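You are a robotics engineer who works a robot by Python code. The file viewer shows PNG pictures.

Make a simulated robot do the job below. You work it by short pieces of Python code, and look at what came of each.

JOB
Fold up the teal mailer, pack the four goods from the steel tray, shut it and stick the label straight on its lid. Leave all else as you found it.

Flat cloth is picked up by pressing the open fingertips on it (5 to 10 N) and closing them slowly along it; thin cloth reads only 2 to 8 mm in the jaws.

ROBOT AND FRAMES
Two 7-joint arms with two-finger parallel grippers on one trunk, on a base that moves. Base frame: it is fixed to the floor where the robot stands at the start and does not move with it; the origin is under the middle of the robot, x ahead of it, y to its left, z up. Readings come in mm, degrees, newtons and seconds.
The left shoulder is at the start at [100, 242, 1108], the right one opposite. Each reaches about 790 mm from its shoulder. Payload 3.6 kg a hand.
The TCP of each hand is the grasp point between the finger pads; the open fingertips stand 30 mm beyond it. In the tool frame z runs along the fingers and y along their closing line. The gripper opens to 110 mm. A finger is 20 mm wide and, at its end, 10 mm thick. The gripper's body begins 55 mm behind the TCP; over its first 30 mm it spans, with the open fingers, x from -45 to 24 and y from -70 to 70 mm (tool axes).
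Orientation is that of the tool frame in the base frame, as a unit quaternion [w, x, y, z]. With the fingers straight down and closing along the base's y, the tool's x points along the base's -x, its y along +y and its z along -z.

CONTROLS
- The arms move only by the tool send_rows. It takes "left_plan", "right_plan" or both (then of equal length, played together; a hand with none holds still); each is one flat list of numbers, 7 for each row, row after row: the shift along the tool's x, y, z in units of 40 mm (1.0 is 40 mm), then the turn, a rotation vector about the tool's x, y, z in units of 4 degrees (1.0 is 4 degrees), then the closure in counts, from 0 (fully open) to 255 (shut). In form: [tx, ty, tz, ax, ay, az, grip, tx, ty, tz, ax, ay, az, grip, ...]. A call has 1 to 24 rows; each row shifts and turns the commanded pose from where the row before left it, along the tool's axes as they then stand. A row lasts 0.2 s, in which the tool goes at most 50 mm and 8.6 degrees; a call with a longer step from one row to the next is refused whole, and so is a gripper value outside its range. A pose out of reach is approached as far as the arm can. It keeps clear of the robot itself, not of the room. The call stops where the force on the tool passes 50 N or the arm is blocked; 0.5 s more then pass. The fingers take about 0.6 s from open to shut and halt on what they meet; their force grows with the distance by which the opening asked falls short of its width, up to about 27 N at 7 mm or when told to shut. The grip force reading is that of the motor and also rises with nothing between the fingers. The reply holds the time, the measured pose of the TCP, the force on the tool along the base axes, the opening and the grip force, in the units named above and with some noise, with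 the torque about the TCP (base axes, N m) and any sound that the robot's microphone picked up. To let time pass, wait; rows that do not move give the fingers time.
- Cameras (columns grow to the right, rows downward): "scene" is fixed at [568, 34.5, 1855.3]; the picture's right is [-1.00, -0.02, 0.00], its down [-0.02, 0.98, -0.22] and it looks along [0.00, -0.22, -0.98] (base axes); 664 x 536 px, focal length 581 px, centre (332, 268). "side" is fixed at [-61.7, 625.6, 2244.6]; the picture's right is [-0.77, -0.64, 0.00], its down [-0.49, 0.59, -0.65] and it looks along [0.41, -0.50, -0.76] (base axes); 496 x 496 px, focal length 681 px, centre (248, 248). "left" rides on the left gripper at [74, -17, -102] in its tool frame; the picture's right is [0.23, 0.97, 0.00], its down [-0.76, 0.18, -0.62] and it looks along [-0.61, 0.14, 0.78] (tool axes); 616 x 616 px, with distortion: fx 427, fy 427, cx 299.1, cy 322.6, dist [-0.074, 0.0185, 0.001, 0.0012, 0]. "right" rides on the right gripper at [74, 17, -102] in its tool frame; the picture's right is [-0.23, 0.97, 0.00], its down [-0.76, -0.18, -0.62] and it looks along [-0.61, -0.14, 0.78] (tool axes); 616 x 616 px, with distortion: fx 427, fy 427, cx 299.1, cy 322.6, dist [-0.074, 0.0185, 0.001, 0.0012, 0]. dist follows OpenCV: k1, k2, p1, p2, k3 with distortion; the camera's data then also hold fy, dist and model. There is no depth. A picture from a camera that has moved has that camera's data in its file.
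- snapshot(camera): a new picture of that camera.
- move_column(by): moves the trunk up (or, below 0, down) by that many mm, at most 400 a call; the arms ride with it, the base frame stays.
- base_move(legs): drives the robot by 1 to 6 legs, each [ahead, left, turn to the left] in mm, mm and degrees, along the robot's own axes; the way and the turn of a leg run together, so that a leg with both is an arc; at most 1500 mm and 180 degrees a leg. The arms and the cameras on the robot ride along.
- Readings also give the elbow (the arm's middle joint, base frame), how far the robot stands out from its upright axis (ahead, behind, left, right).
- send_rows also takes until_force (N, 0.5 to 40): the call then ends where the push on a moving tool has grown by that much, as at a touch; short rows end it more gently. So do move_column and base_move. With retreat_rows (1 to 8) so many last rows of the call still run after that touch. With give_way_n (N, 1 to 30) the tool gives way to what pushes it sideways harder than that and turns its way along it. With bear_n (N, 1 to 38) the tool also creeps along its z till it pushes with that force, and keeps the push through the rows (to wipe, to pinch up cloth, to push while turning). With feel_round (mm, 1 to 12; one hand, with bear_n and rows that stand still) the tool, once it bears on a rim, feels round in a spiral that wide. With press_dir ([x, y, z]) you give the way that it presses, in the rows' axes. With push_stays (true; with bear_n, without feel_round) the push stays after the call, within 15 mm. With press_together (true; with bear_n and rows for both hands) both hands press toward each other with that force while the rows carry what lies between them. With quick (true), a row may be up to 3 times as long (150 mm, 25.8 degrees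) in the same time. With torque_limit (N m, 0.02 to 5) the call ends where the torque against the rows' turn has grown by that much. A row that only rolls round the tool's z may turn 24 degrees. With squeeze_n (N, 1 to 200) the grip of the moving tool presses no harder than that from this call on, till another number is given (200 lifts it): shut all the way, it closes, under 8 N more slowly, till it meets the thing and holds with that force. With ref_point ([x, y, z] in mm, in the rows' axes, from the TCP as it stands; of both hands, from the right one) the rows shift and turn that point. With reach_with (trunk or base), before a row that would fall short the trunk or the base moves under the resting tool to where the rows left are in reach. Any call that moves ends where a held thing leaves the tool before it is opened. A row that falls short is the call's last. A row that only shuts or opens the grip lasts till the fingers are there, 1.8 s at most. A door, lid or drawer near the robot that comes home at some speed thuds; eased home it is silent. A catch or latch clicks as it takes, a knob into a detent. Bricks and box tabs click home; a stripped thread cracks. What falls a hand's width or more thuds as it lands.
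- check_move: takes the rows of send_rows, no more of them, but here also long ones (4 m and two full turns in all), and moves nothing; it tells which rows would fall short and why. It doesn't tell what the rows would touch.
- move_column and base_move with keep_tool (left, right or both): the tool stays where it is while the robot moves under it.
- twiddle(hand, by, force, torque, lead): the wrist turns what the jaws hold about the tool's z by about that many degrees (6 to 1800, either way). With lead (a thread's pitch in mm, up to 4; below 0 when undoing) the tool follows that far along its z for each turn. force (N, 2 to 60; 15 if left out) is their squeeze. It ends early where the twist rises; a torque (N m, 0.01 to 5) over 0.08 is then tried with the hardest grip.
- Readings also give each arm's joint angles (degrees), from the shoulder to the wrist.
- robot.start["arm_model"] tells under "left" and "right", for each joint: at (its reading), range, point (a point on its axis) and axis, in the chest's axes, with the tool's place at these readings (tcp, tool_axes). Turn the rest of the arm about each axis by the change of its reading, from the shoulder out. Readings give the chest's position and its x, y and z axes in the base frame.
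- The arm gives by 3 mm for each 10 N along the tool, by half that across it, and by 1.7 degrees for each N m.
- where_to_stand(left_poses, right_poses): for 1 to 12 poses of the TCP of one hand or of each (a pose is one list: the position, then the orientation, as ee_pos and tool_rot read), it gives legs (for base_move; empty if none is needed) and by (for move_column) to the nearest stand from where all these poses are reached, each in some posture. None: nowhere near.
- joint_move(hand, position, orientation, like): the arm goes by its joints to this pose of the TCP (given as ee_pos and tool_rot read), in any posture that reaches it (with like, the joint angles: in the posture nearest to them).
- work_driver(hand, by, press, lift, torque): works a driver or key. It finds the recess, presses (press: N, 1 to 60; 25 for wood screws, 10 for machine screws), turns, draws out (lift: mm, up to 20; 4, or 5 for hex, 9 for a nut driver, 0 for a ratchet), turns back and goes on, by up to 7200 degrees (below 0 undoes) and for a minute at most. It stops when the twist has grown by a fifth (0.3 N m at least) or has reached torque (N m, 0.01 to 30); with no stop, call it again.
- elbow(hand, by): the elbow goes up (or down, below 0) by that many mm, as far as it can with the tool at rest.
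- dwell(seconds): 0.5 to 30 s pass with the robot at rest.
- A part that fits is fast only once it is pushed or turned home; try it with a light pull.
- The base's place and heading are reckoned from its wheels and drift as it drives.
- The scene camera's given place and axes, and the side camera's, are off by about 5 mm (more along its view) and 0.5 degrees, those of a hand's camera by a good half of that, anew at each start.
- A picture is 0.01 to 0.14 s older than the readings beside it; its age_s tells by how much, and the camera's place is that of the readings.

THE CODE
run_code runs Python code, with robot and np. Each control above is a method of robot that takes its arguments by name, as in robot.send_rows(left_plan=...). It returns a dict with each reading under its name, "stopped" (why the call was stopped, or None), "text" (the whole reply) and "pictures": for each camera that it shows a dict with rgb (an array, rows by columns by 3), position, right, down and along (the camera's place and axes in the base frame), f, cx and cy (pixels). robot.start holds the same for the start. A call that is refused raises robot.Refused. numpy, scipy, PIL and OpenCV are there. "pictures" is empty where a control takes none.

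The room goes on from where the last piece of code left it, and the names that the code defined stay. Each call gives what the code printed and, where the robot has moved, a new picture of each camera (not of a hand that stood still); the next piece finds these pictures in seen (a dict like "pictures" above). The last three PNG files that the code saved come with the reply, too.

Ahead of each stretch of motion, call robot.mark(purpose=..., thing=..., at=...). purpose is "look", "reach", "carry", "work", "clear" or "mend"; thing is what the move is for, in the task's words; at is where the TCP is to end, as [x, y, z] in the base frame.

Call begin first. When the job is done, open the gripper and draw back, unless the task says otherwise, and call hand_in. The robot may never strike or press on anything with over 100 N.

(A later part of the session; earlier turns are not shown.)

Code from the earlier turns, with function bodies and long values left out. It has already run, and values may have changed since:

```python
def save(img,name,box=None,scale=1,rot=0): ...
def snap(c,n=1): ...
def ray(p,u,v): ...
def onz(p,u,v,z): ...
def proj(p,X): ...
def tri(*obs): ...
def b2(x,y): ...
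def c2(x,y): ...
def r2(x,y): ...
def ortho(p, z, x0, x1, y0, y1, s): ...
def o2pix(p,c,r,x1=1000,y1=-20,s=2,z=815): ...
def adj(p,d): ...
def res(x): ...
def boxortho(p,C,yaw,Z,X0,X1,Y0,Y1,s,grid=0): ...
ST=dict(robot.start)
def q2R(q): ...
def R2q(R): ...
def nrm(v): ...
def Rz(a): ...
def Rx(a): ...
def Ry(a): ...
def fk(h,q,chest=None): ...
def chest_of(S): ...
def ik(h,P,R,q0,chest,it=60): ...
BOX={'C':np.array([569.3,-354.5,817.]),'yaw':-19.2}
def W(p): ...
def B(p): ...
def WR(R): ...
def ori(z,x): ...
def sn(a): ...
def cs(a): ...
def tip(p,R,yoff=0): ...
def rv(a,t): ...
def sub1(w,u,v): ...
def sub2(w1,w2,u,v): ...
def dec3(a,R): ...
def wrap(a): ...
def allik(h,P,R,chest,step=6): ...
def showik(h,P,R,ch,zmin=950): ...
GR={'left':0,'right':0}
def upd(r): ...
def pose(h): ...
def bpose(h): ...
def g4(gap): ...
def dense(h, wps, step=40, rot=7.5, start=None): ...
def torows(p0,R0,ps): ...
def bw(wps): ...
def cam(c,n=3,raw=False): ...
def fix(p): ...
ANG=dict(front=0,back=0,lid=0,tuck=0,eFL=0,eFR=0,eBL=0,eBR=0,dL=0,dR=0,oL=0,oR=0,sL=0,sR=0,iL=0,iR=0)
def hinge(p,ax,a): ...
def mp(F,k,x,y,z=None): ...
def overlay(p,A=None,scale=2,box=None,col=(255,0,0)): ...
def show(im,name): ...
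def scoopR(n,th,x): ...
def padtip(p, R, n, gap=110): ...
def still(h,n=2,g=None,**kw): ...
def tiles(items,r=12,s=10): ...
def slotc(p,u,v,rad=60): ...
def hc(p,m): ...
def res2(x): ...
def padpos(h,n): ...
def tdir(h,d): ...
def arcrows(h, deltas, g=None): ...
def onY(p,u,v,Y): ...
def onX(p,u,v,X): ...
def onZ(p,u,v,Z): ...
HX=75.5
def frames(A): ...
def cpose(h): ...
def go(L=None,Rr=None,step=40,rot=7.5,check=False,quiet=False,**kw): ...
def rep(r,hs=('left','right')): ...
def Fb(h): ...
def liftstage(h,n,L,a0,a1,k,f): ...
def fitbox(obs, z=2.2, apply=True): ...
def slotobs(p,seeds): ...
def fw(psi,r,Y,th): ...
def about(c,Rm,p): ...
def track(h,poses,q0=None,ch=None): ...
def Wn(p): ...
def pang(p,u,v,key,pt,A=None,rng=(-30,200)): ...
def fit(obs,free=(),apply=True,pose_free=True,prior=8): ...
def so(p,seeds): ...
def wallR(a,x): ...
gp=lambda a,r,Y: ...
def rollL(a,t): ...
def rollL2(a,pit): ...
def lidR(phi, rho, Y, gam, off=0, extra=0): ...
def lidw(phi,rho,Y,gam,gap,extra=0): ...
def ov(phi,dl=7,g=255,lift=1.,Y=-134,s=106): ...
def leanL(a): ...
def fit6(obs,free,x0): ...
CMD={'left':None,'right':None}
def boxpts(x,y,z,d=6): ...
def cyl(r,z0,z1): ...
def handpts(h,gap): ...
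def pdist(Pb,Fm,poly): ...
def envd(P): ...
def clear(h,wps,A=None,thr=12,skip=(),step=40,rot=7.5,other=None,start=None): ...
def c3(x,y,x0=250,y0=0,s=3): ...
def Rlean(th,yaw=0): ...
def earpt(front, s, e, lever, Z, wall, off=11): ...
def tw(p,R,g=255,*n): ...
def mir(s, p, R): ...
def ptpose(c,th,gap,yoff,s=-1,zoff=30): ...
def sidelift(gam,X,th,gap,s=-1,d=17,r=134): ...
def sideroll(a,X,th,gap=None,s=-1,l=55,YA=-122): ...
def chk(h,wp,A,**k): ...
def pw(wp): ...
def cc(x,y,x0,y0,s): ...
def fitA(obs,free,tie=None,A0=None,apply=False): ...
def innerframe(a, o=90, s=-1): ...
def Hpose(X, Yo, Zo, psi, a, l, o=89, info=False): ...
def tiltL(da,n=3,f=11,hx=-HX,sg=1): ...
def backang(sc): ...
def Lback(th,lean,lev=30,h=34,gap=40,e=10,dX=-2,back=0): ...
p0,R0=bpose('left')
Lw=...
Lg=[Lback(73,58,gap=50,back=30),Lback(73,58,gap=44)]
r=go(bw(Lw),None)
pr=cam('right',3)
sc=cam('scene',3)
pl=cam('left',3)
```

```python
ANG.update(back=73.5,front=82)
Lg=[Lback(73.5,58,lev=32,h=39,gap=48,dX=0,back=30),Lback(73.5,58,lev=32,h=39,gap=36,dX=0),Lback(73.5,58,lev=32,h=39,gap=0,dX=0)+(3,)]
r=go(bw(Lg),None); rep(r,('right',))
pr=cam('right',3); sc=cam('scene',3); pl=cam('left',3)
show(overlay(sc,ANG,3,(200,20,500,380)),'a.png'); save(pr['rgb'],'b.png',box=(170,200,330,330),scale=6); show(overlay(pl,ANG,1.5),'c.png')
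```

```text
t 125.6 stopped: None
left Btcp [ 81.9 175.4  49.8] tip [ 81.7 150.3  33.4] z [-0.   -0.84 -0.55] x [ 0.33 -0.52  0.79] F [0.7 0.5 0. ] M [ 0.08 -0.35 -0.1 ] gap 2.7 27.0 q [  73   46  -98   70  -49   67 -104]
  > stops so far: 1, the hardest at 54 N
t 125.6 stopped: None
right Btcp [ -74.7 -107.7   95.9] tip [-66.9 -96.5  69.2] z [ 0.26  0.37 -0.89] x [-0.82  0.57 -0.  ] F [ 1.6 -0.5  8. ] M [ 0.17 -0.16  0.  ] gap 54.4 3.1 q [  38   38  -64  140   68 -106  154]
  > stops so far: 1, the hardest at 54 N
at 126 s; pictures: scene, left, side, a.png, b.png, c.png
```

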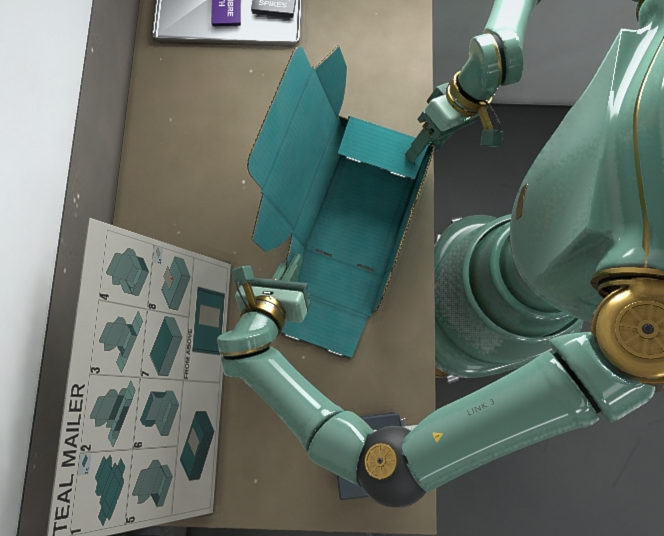

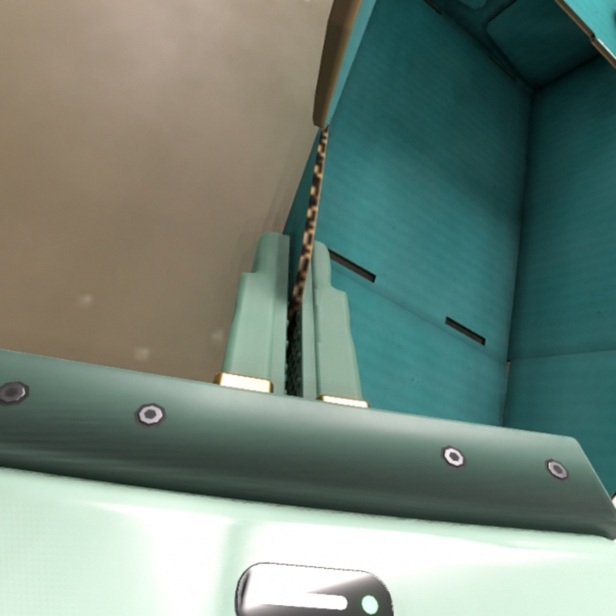

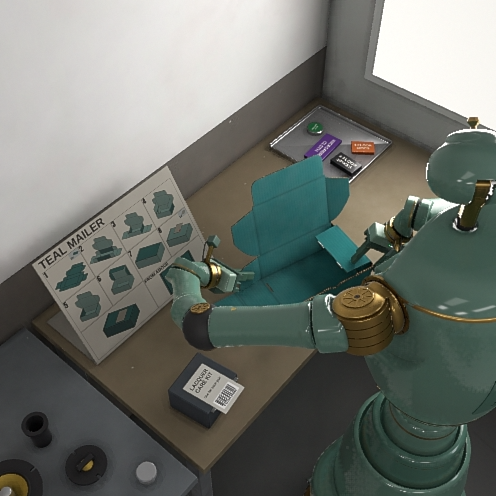

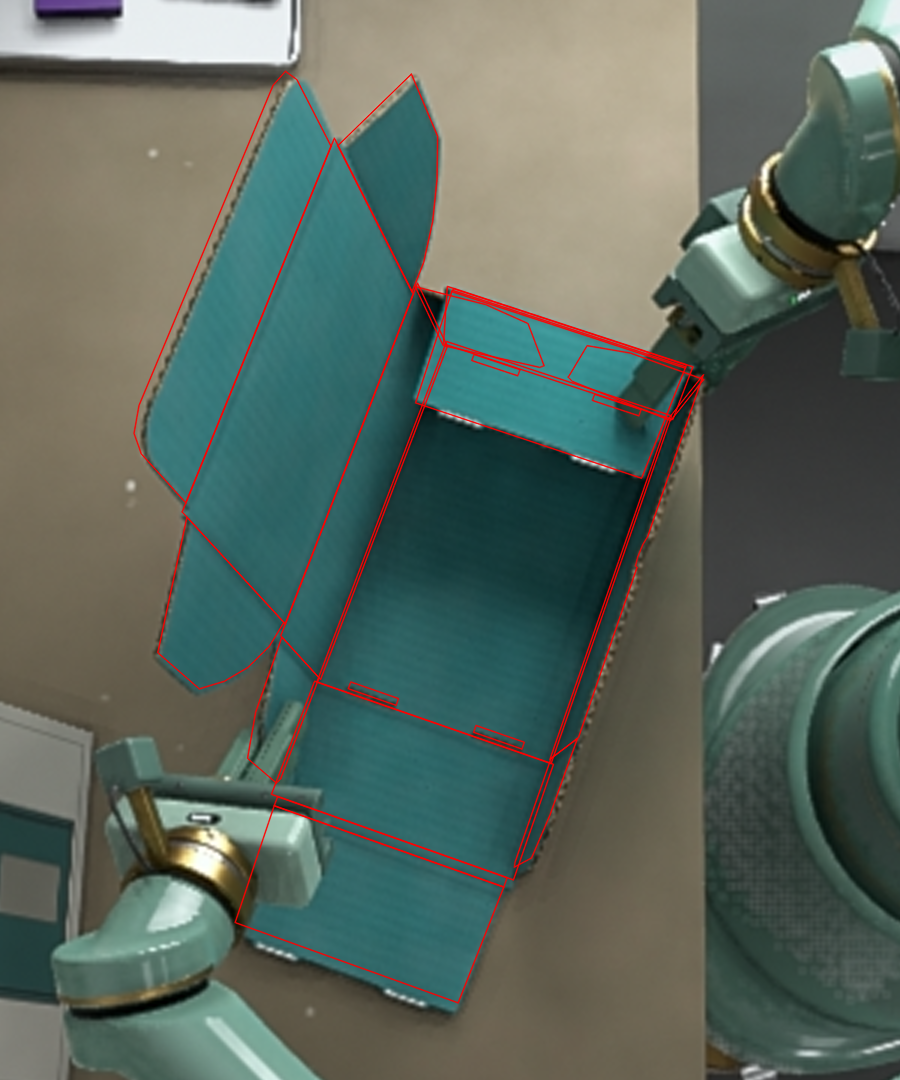

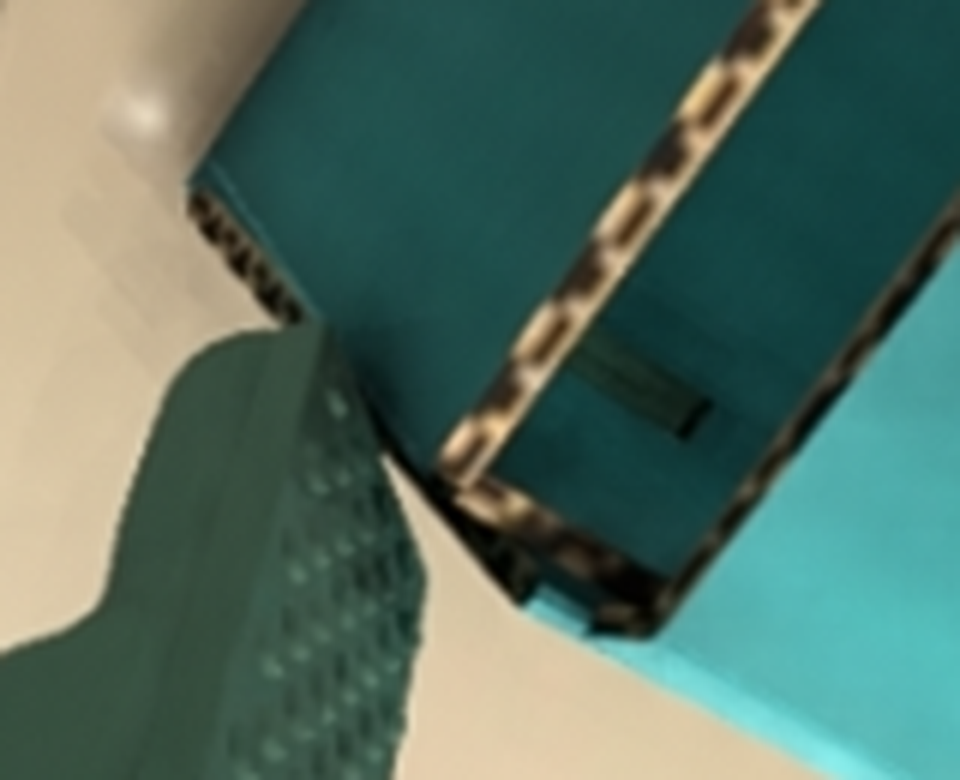

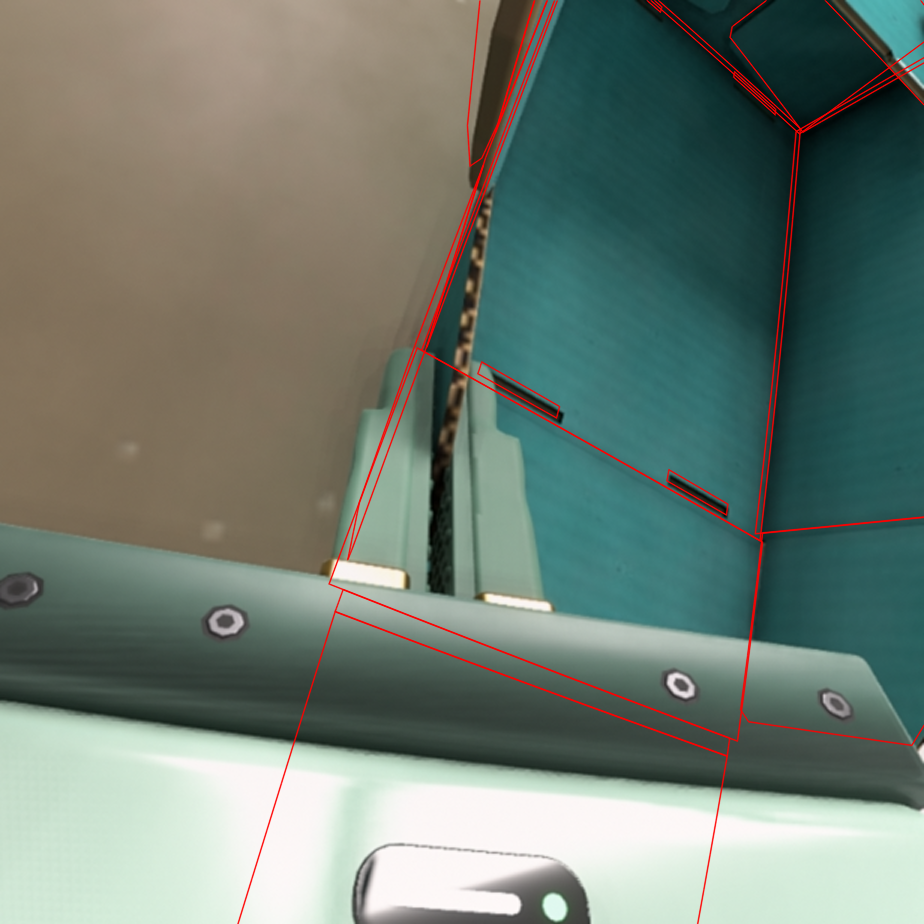

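```python
robot.mark(purpose='work',thing='back wall of the teal mailer',at=[float(v) for v in W(about([HX,0,.5],Ry(-14.5),bpose('left')[0]))])
r=tiltL(14.5,5,6,HX,-1); rep(r,('right',))
print('outer pad',padpos('right',[0,1,0]).round(1),'inner',padpos('right',[0,-1,0]).round(1))
ANG.update(back=88,eBL=10)
pr=cam('right',3); sc=cam('scene',3); pl=cam('left',3)
show(overlay(sc,ANG,3,(200,20,500,380)),'a.png'); show(overlay(pr,ANG,2),'b.png'); show(overlay(pl,ANG,1.5),'c.png')
```

```text
t 127.1 stopped: None
left Btcp [ 68.6 174.   49.6] tip [ 72.4 148.9  33.6] z [ 0.13 -0.84 -0.53] x [ 0.12 -0.52  0.84] F [-0.2  2.7  8.1] M [ 0.04 -0.04 -0.02] gap 2.2 27.1 q [  68   52  -93   81  -48   54 -111]
  > stops so far: 1, the hardest at 54 N
t 127.1 stopped: None
right Btcp [ -74.3 -110.    90.5] tip [-66.7 -99.   63.6] z [ 0.25  0.37 -0.9 ] x [-0.83  0.57 -0.  ] F [-2.1 -2.5  4.8] M [-0.03 -0.02  0.  ] gap 53.5 1.9 q [  38   38  -65  139   67 -106  153]
  > stops so far: 1, the hardest at 54 N
outer pad [ -80.2 -118.7   51.7] inner [-53.2 -79.2  75.6]
at 127 s; pictures: scene, right, left, side, a.png, b.png, c.png
```

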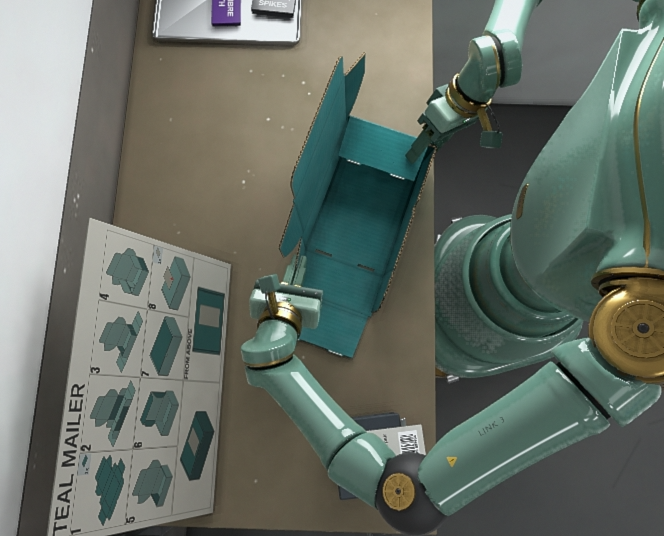

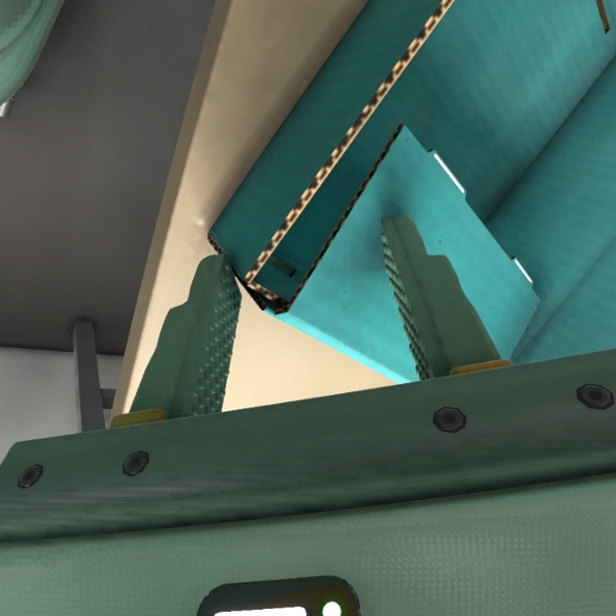

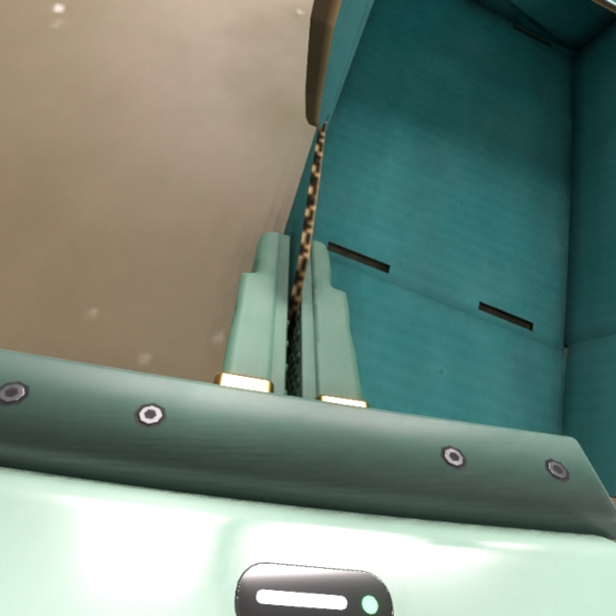

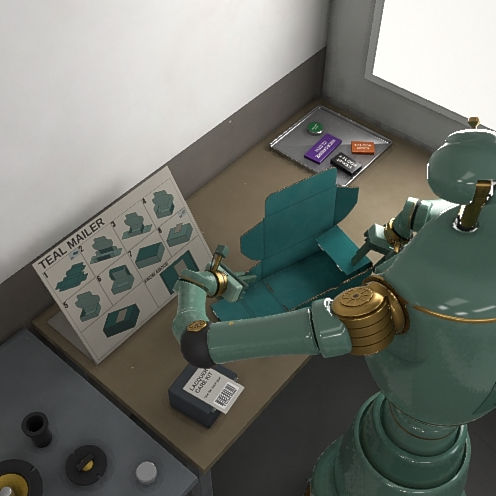

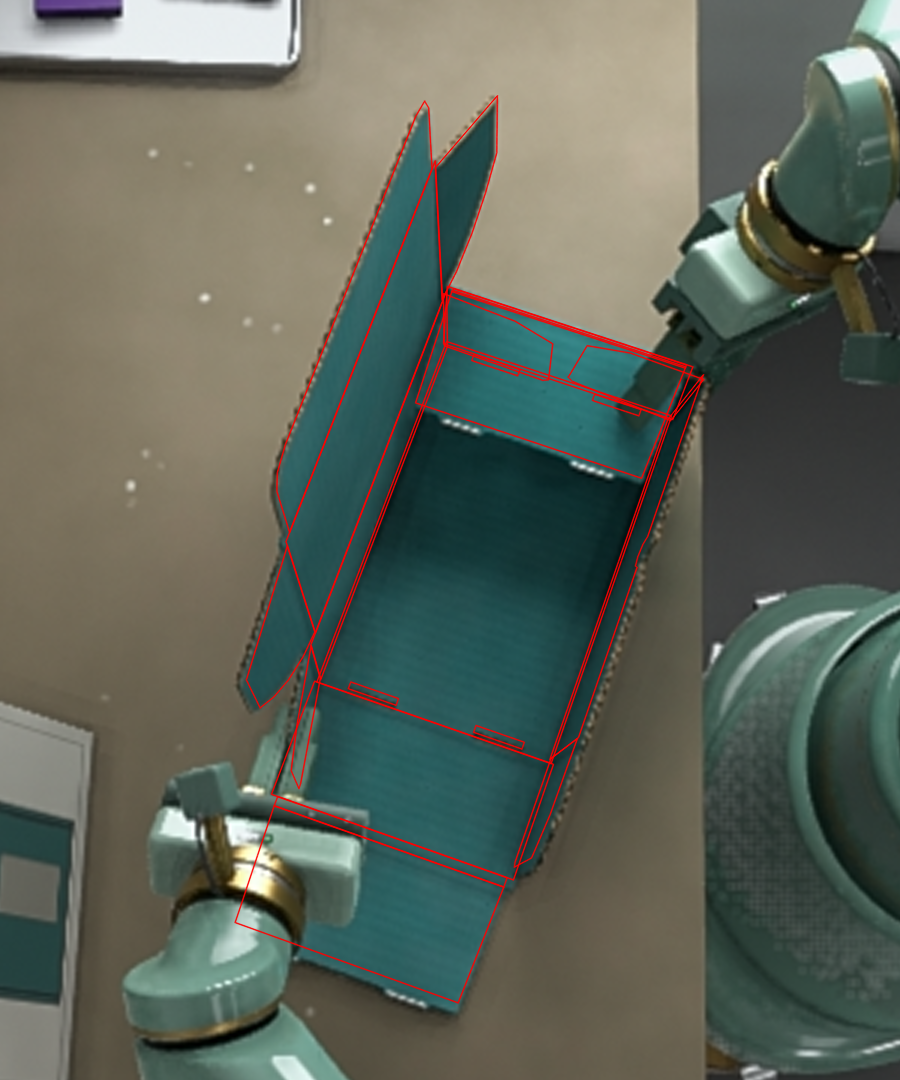

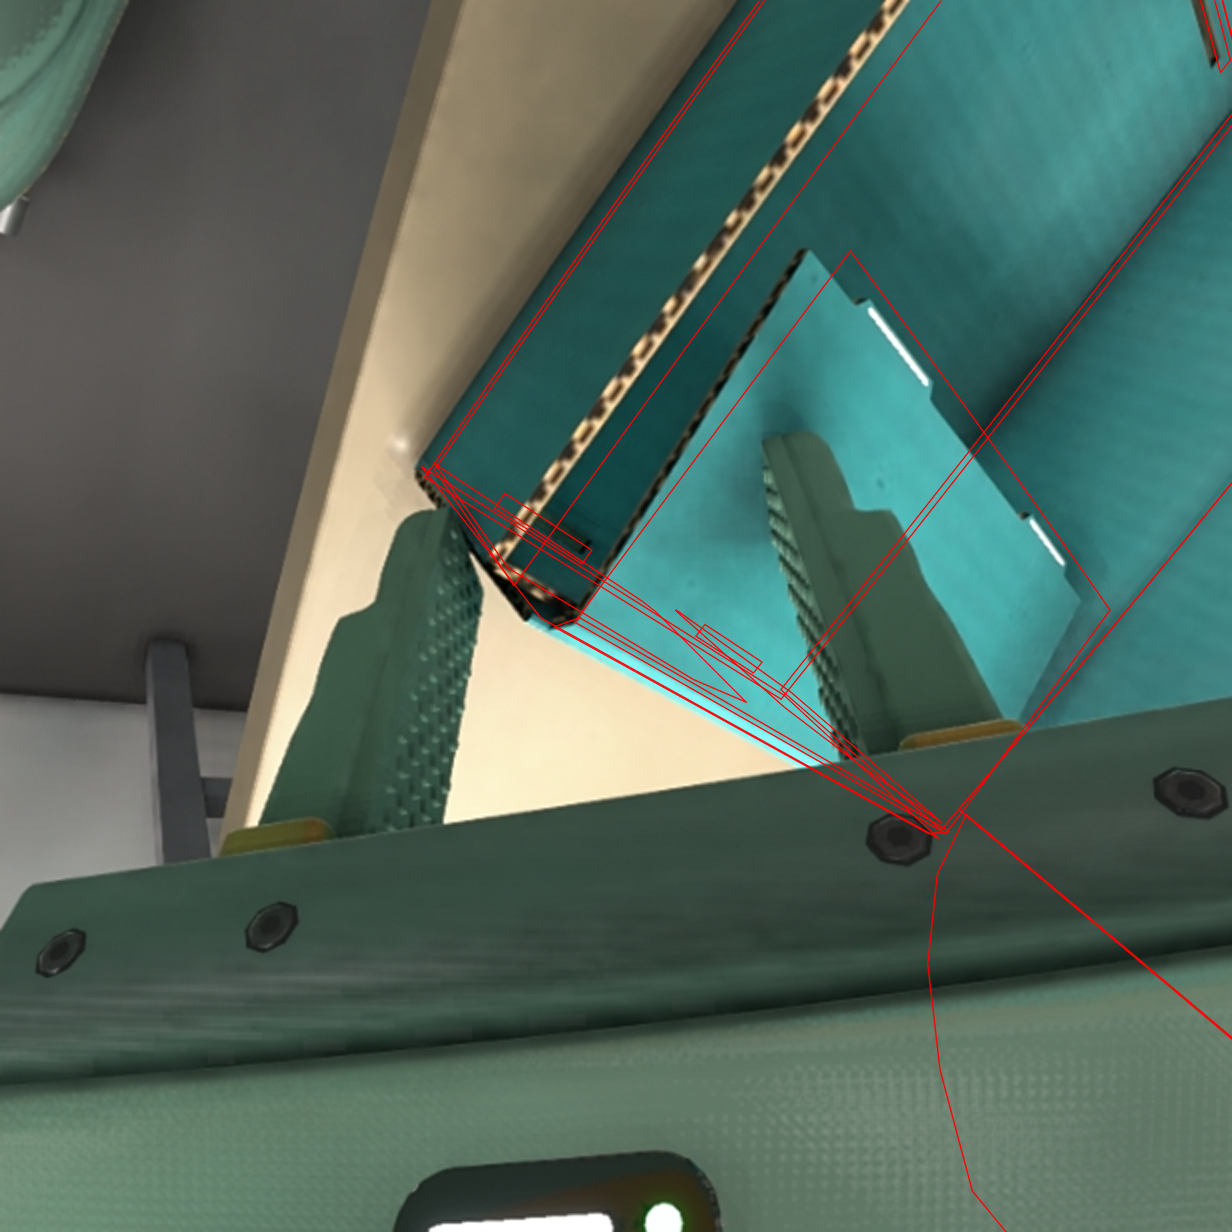

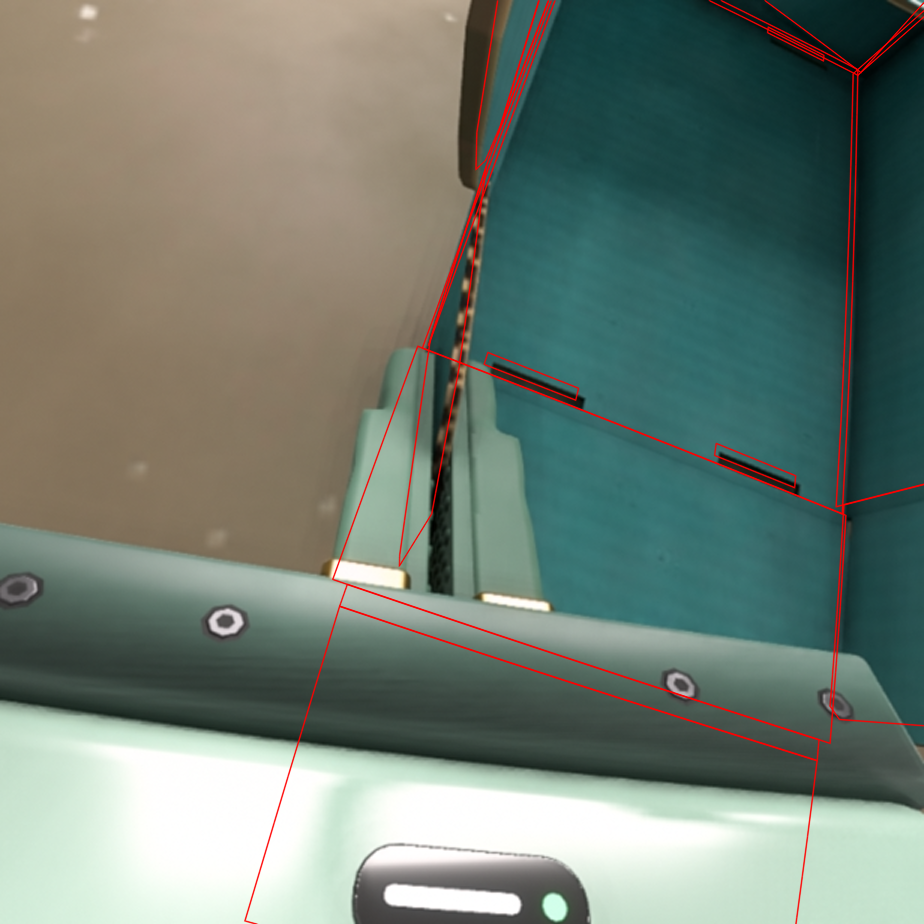

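```python
ANG.update(back=87.5,front=80,sR=52,iR=52)
def Hfix(X,Yo,psi,th,gap,a,o=89.5,info=True):
    root,u,n=innerframe(a,o); R=Rlean(th,psi)
    p=np.array([X,Yo,0.])-R@np.array([0,-gap/2,30.])
    C=np.array([p+R@np.array([xx,gap/2+yy,zz]) for xx in(-9.5,9.5) for yy in(0,9.5) for zz in (30,)])
    d=(C-root)@n-1.5; k=d.argmin(); dz=-d[k]/n[2]; p=p+[0,0,dz]
    if info: print('a',a,'tcp',p.round(1),'lever %.1f'%((C[k]+[0,0,dz]-root)@u),'outer Z %.1f'%dz,'contact',(C[k]+[0,0,dz]).round(1))
    return p,R,g4(gap)
Hfix(-80.2,-118.7,-34.5,26.4,53.5,104)
s1=Hfix(-80.0,-118.9,-36,6,53,122)
CMD['right']=None; GR['right']=g4(53)
robot.mark(purpose='work',thing='right side wall of the teal mailer',at=[float(v) for v in W(s1[0])])
go(None,bw([s1+(5,)]),check=True)
r=go(None,bw([s1+(5,)]),until_force=9); rep(r,('left',))
pr=cam('right',3); sc=cam('scene',3); pl=cam('left',3)
A=dict(ANG,sR=61,iR=61,front=84)
show(overlay(sc,A,5,(270,40,480,230)),'a.png'); show(overlay(pr,A,2),'b.png'); save(pl['rgb'],'c.png',box=(400,0,616,140),scale=5)
```

```text
a 104 tcp [ -74.2 -109.9   87.8] lever 31.4 outer Z 49.1 contact [-45.2 -84.6  72.9]
a 122 tcp [ -66.4 -100.1   86.4] lever 38.1 outer Z 53.8 contact [-41.3 -81.8  59.3]
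5 rows: every row is in reach
t 128.6 stopped: None
right Btcp [ -67.1 -100.6   84.5] tip [-65.2 -97.9  54.7] z [ 0.06  0.09 -0.99] x [-0.81  0.59  0.  ] F [-4.  -2.7  8.5] M [ 0.1  -0.07  0.08] gap 53.7 1.7 q [  58   29  -77  126   96 -123  172]
  > stops so far: 1, the hardest at 54 N
t 128.6 stopped: None
left Btcp [ 68.5 174.3  49.6] tip [ 72.2 149.1  33.6] z [ 0.13 -0.84 -0.53] x [ 0.12 -0.52  0.85] F [ 2.5 -0.   5.3] M [ 0.03 -0.09  0.08] gap 2.2 26.8 q [  68   52  -93   81  -48   54 -111]
  > stops so far: 1, the hardest at 54 N
at 129 s; pictures: scene, right, side, a.png, b.png, c.png
```

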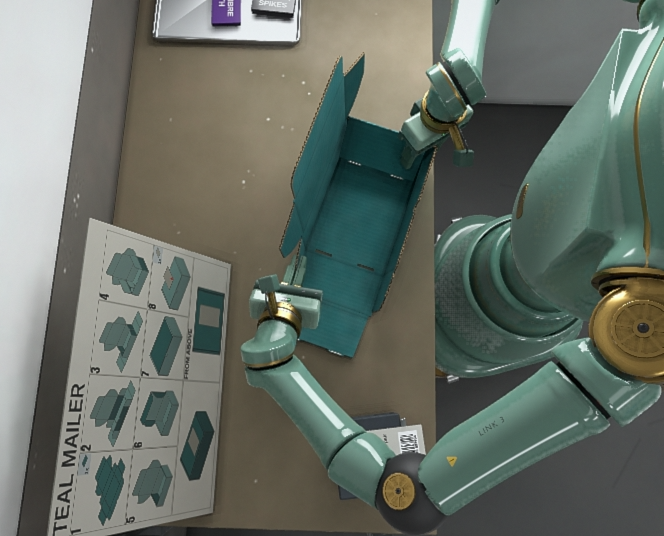

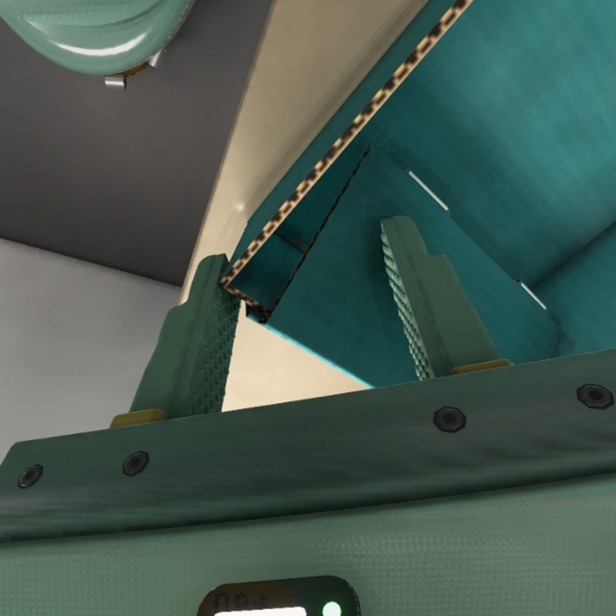

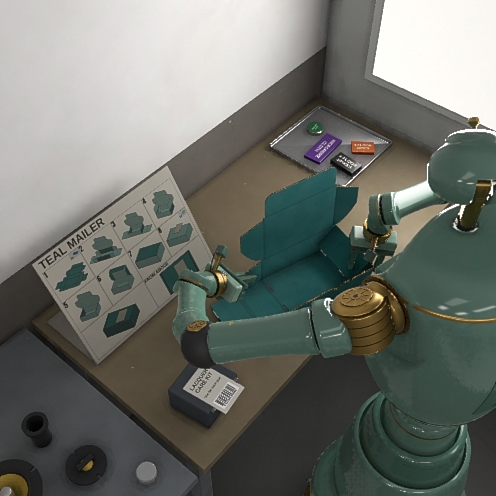

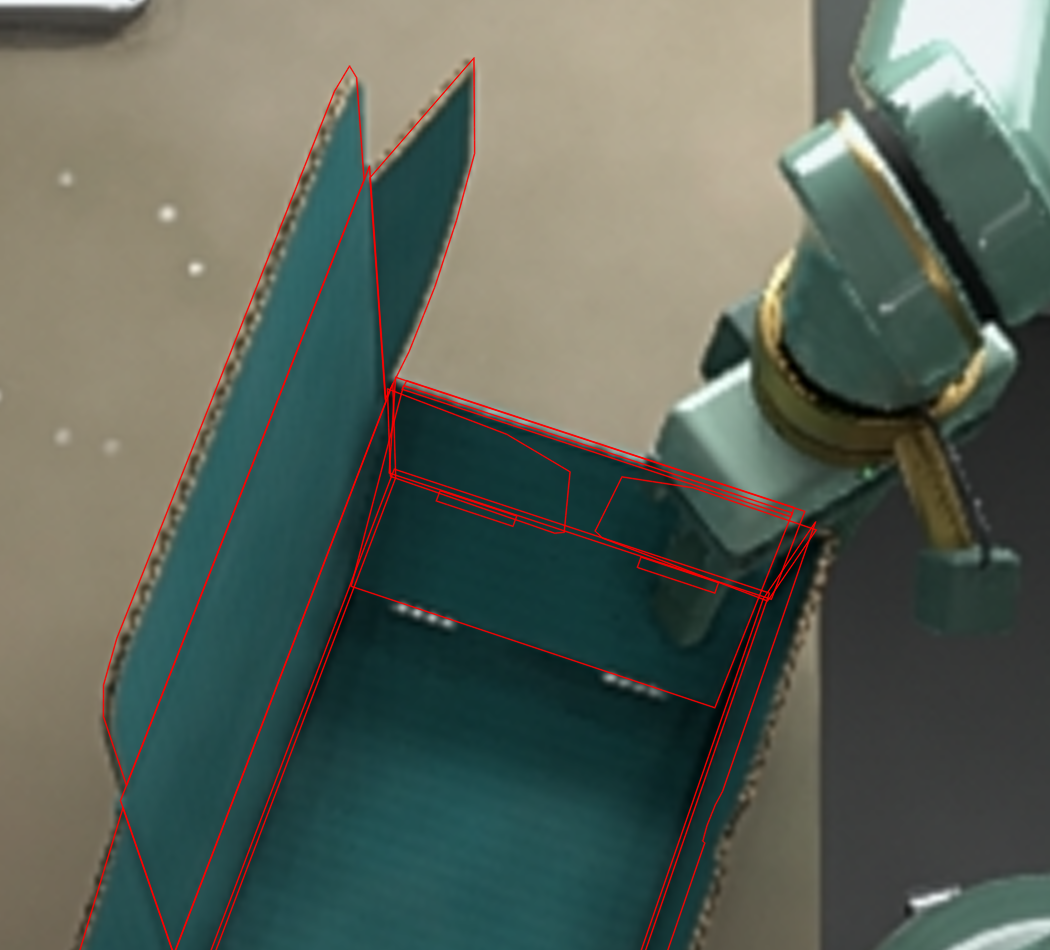

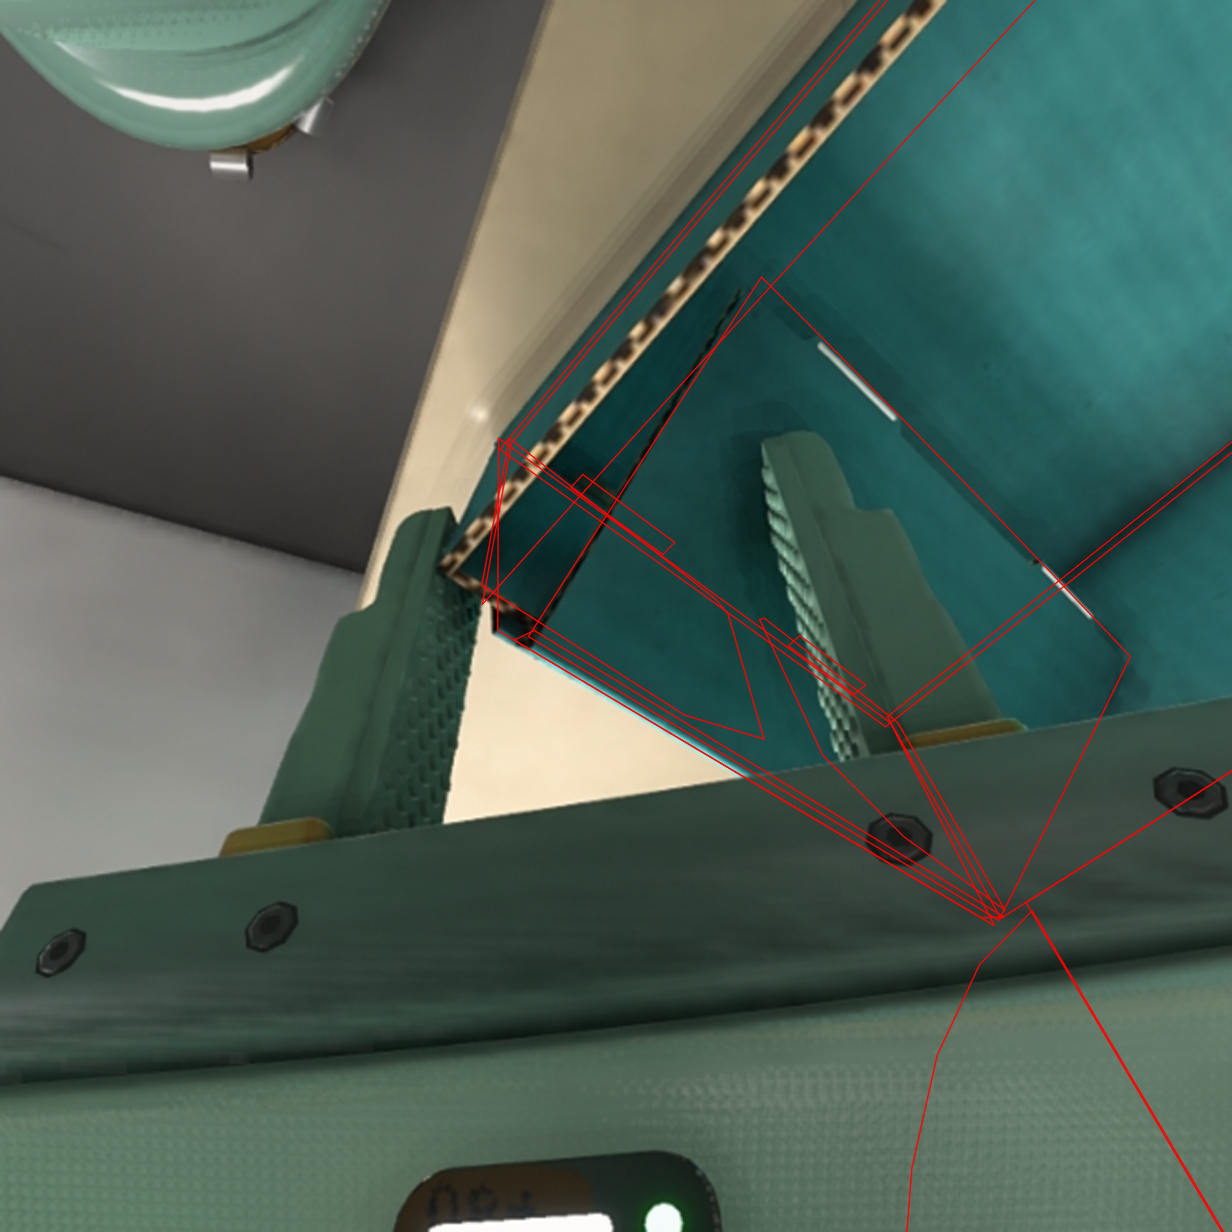

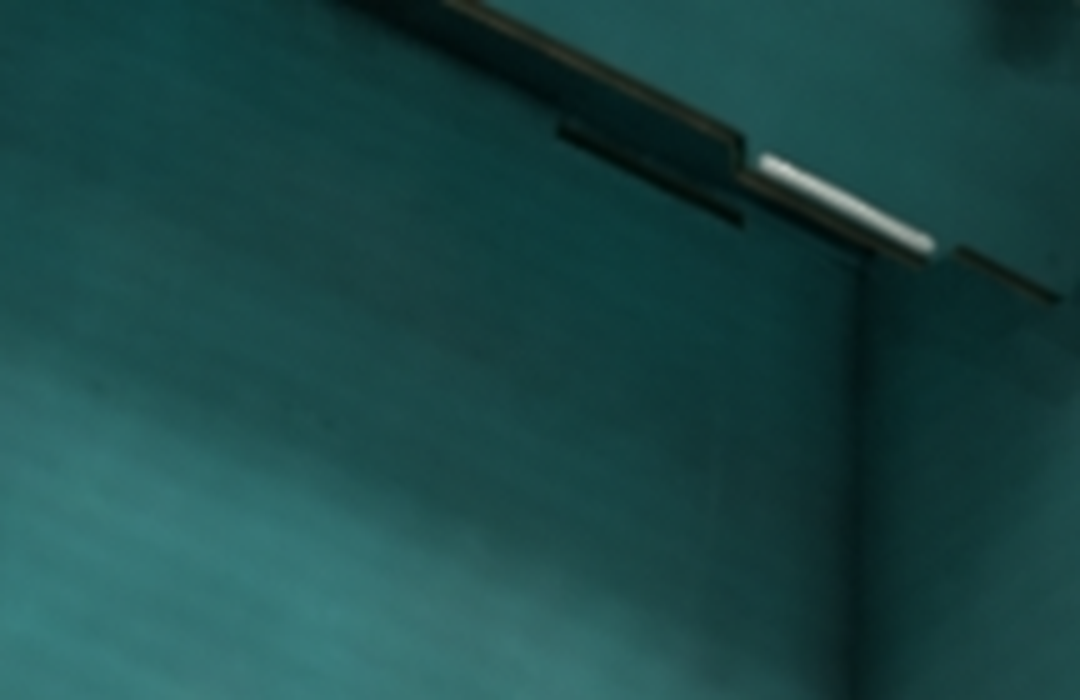

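```python
pr=cam('right',5)
save(pr['rgb'],'a.png',box=(180,190,340,350),scale=7)
im=np.clip(pr['rgb'].astype(float)*2.2,0,255).astype(np.uint8); save(im,'b.png',box=(200,100,420,350),scale=5)
print(B(pr['position']))
for nm,xy,Z in [('front top corner',(443,567),73),('front top far',(940,5),73),('outer top corner',(495,632),75),('base corner',(497,440),1),('inner tip front',(742,290),42)]:
    print(nm,onZ(pr,*cc(*xy,0,0,2),Z).round(1))
p,R=bpose('right'); g=ST['right_finger_gap']
for x in (10,-10): print((p+R@np.array([x,-g/2,30.])).round(1),(p+R@np.array([x,-g/2,11.])).round(1))
```

```text
[-127.33  -53.64  189.  ]
front top corner [ -90.2 -115.9   73. ]
front top far [-89.3 -18.2  73. ]
outer top corner [ -76.9 -120.1   75. ]
base corner [ -77.  -118.4    1. ]
inner tip front [-72.  -56.9  42. ]
[ -89.  -113.7   51.8] [ -90.2 -115.3   70.7]
[ -72.8 -125.4   51.8] [ -74.  -127.1   70.7]
at 129 s; pictures: a.png, b.png
```

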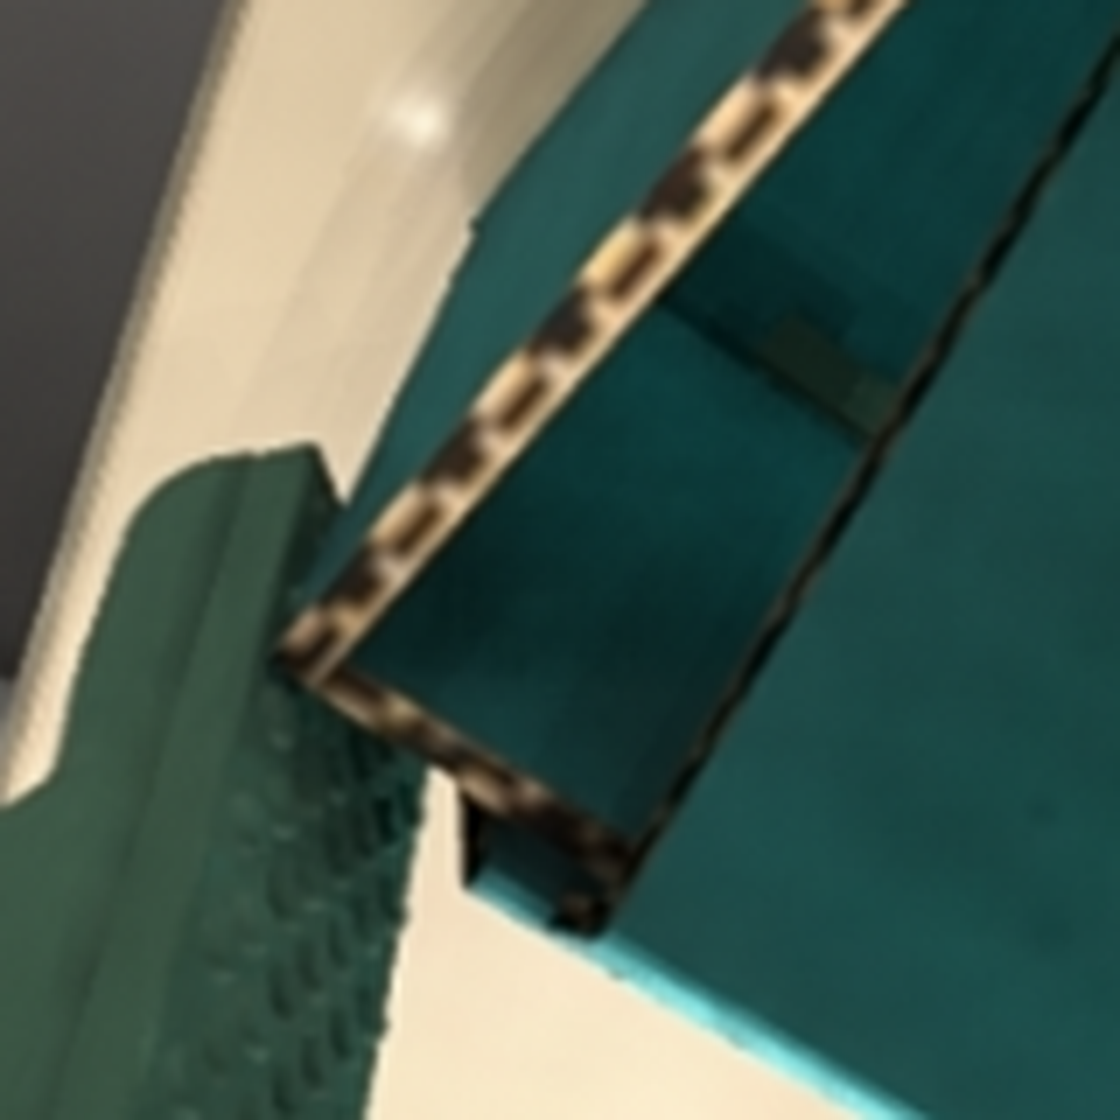

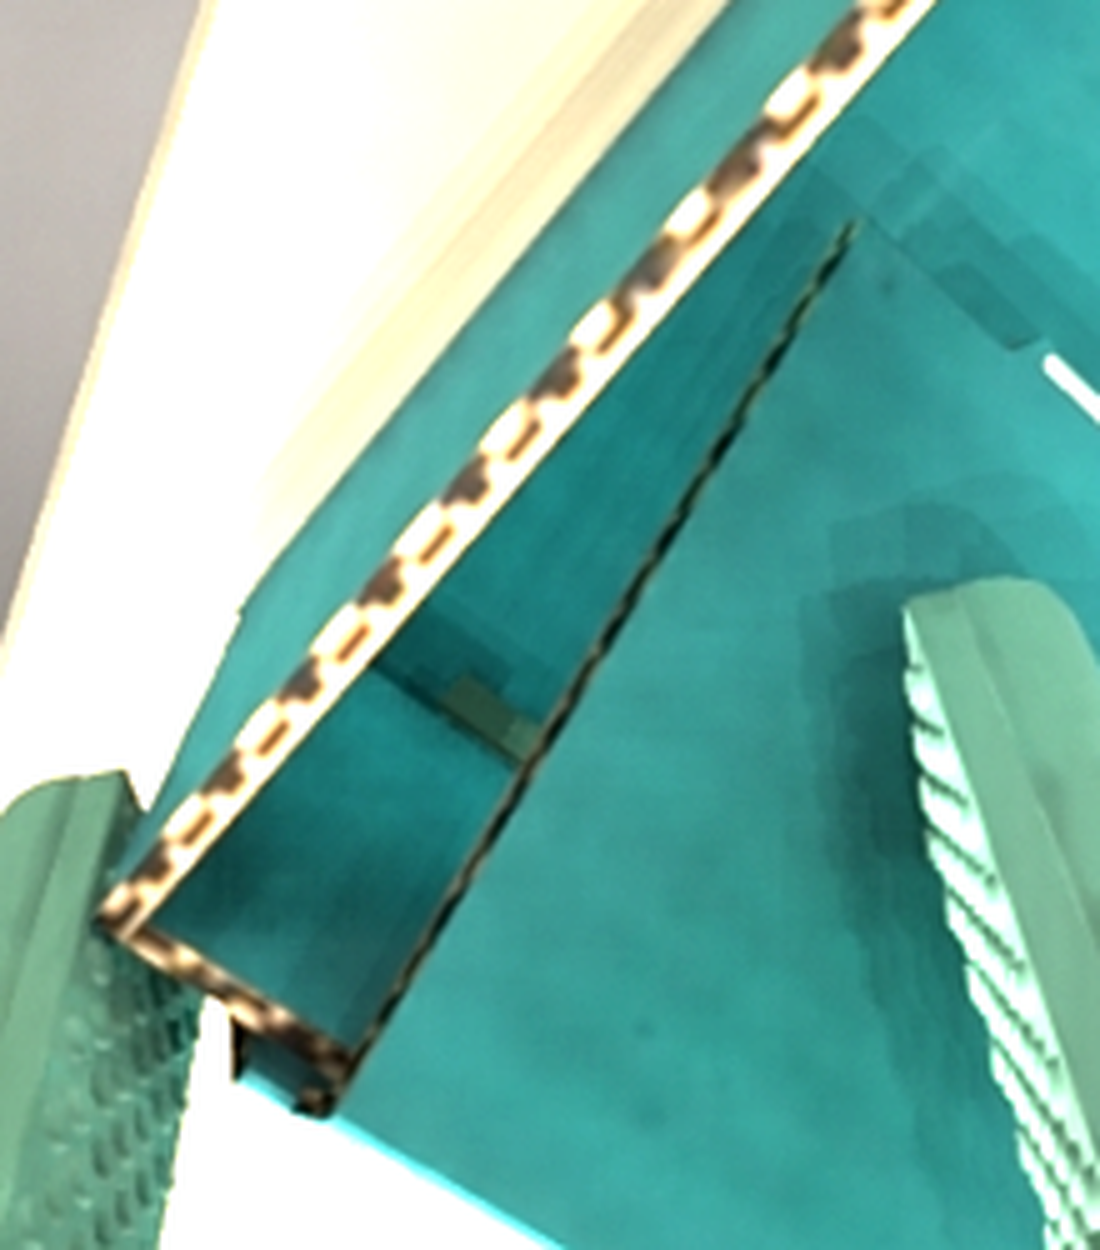

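```python
p0,R0=cpose('right'); p0=B(p0); R0=Rz(-BOX['yaw'])@R0
t0=(p0+[3.2,1.2,-1],R0,g4(53),2)
t1=Hfix(-75.5,-119.3,-29,4,48,131)
t2=Hfix(-68,-122.5,-15,2,43,138)
t3=Hfix(-57,-120.5,0,0,37,146)
go(None,bw([t0,t1+(1,),t2+(2,),t3+(2,)]),check=True)
t2b=(t1[0]/2+t2[0]/2,Rlean(3,-22),g4(44.5),1); t2=(t2[0],t2[1],g4(41),1)
r=go(None,bw([t0,t1+(1,),t2b,t2,(t2[0]/2+t3[0]/2,Rlean(1,-7.5),g4(41),1),t3+(1,)]),until_force=12); rep(r,('left',))
pr=cam('right',3); sc=cam('scene',3); pl=cam('left',3)
A=dict(ANG,sR=73,iR=73,front=84)
show(overlay(sc,A,5,(270,40,480,230)),'a.png'); show(overlay(pr,A,2),'b.png'); save(pl['rgb'],'c.png',box=(400,0,616,140),scale=5)
```

```text
a 131 tcp [ -64.9 -100.2   79.6] lever 42.0 outer Z 48.0 contact [-44.  -82.   51.4]
a 138 tcp [ -62.7 -102.8   74.4] lever 44.8 outer Z 43.7 contact [-47.7 -83.4  45.2]
a 146 tcp [ -57.  -102.    63.9] lever 53.1 outer Z 33.9 contact [-47.5 -83.5  33.9]
8 rows: every row is in reach
t 130.2 stopped: stopped in row 5 (right hand): the force on the tool changed by as much as was asked; the commanded pose now lies on the row's line, as far along as the tool got
right Btcp [ -66.6 -101.7   80.4] tip [ -65.9 -100.    50.5] z [ 0.02  0.05 -1.  ] x [-0.91  0.42  0.  ] F [-3.  -1.8  3.2] M [ 0.04 -0.06  0.14] gap 42.8 4.6 q [  59   28  -78  124   99 -123  162]
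  > stops so far: 1, the hardest at 54 N
t 130.2 stopped: stopped in row 5 (right hand): the force on the tool changed by as much as was asked; the commanded pose now lies on the row's line, as far along as the tool got
left Btcp [ 69.5 177.2  50.1] tip [ 73.4 152.1  34.2] z [ 0.13 -0.84 -0.53] x [ 0.12 -0.52  0.85] F [1.  3.9 6.5] M [-0.   -0.06  0.05] gap 2.2 27.4 q [  68   52  -92   80  -48   54 -111]
  > stops so far: 1, the hardest at 54 N
at 130 s; pictures: scene, right, side, a.png, b.png, c.png
```

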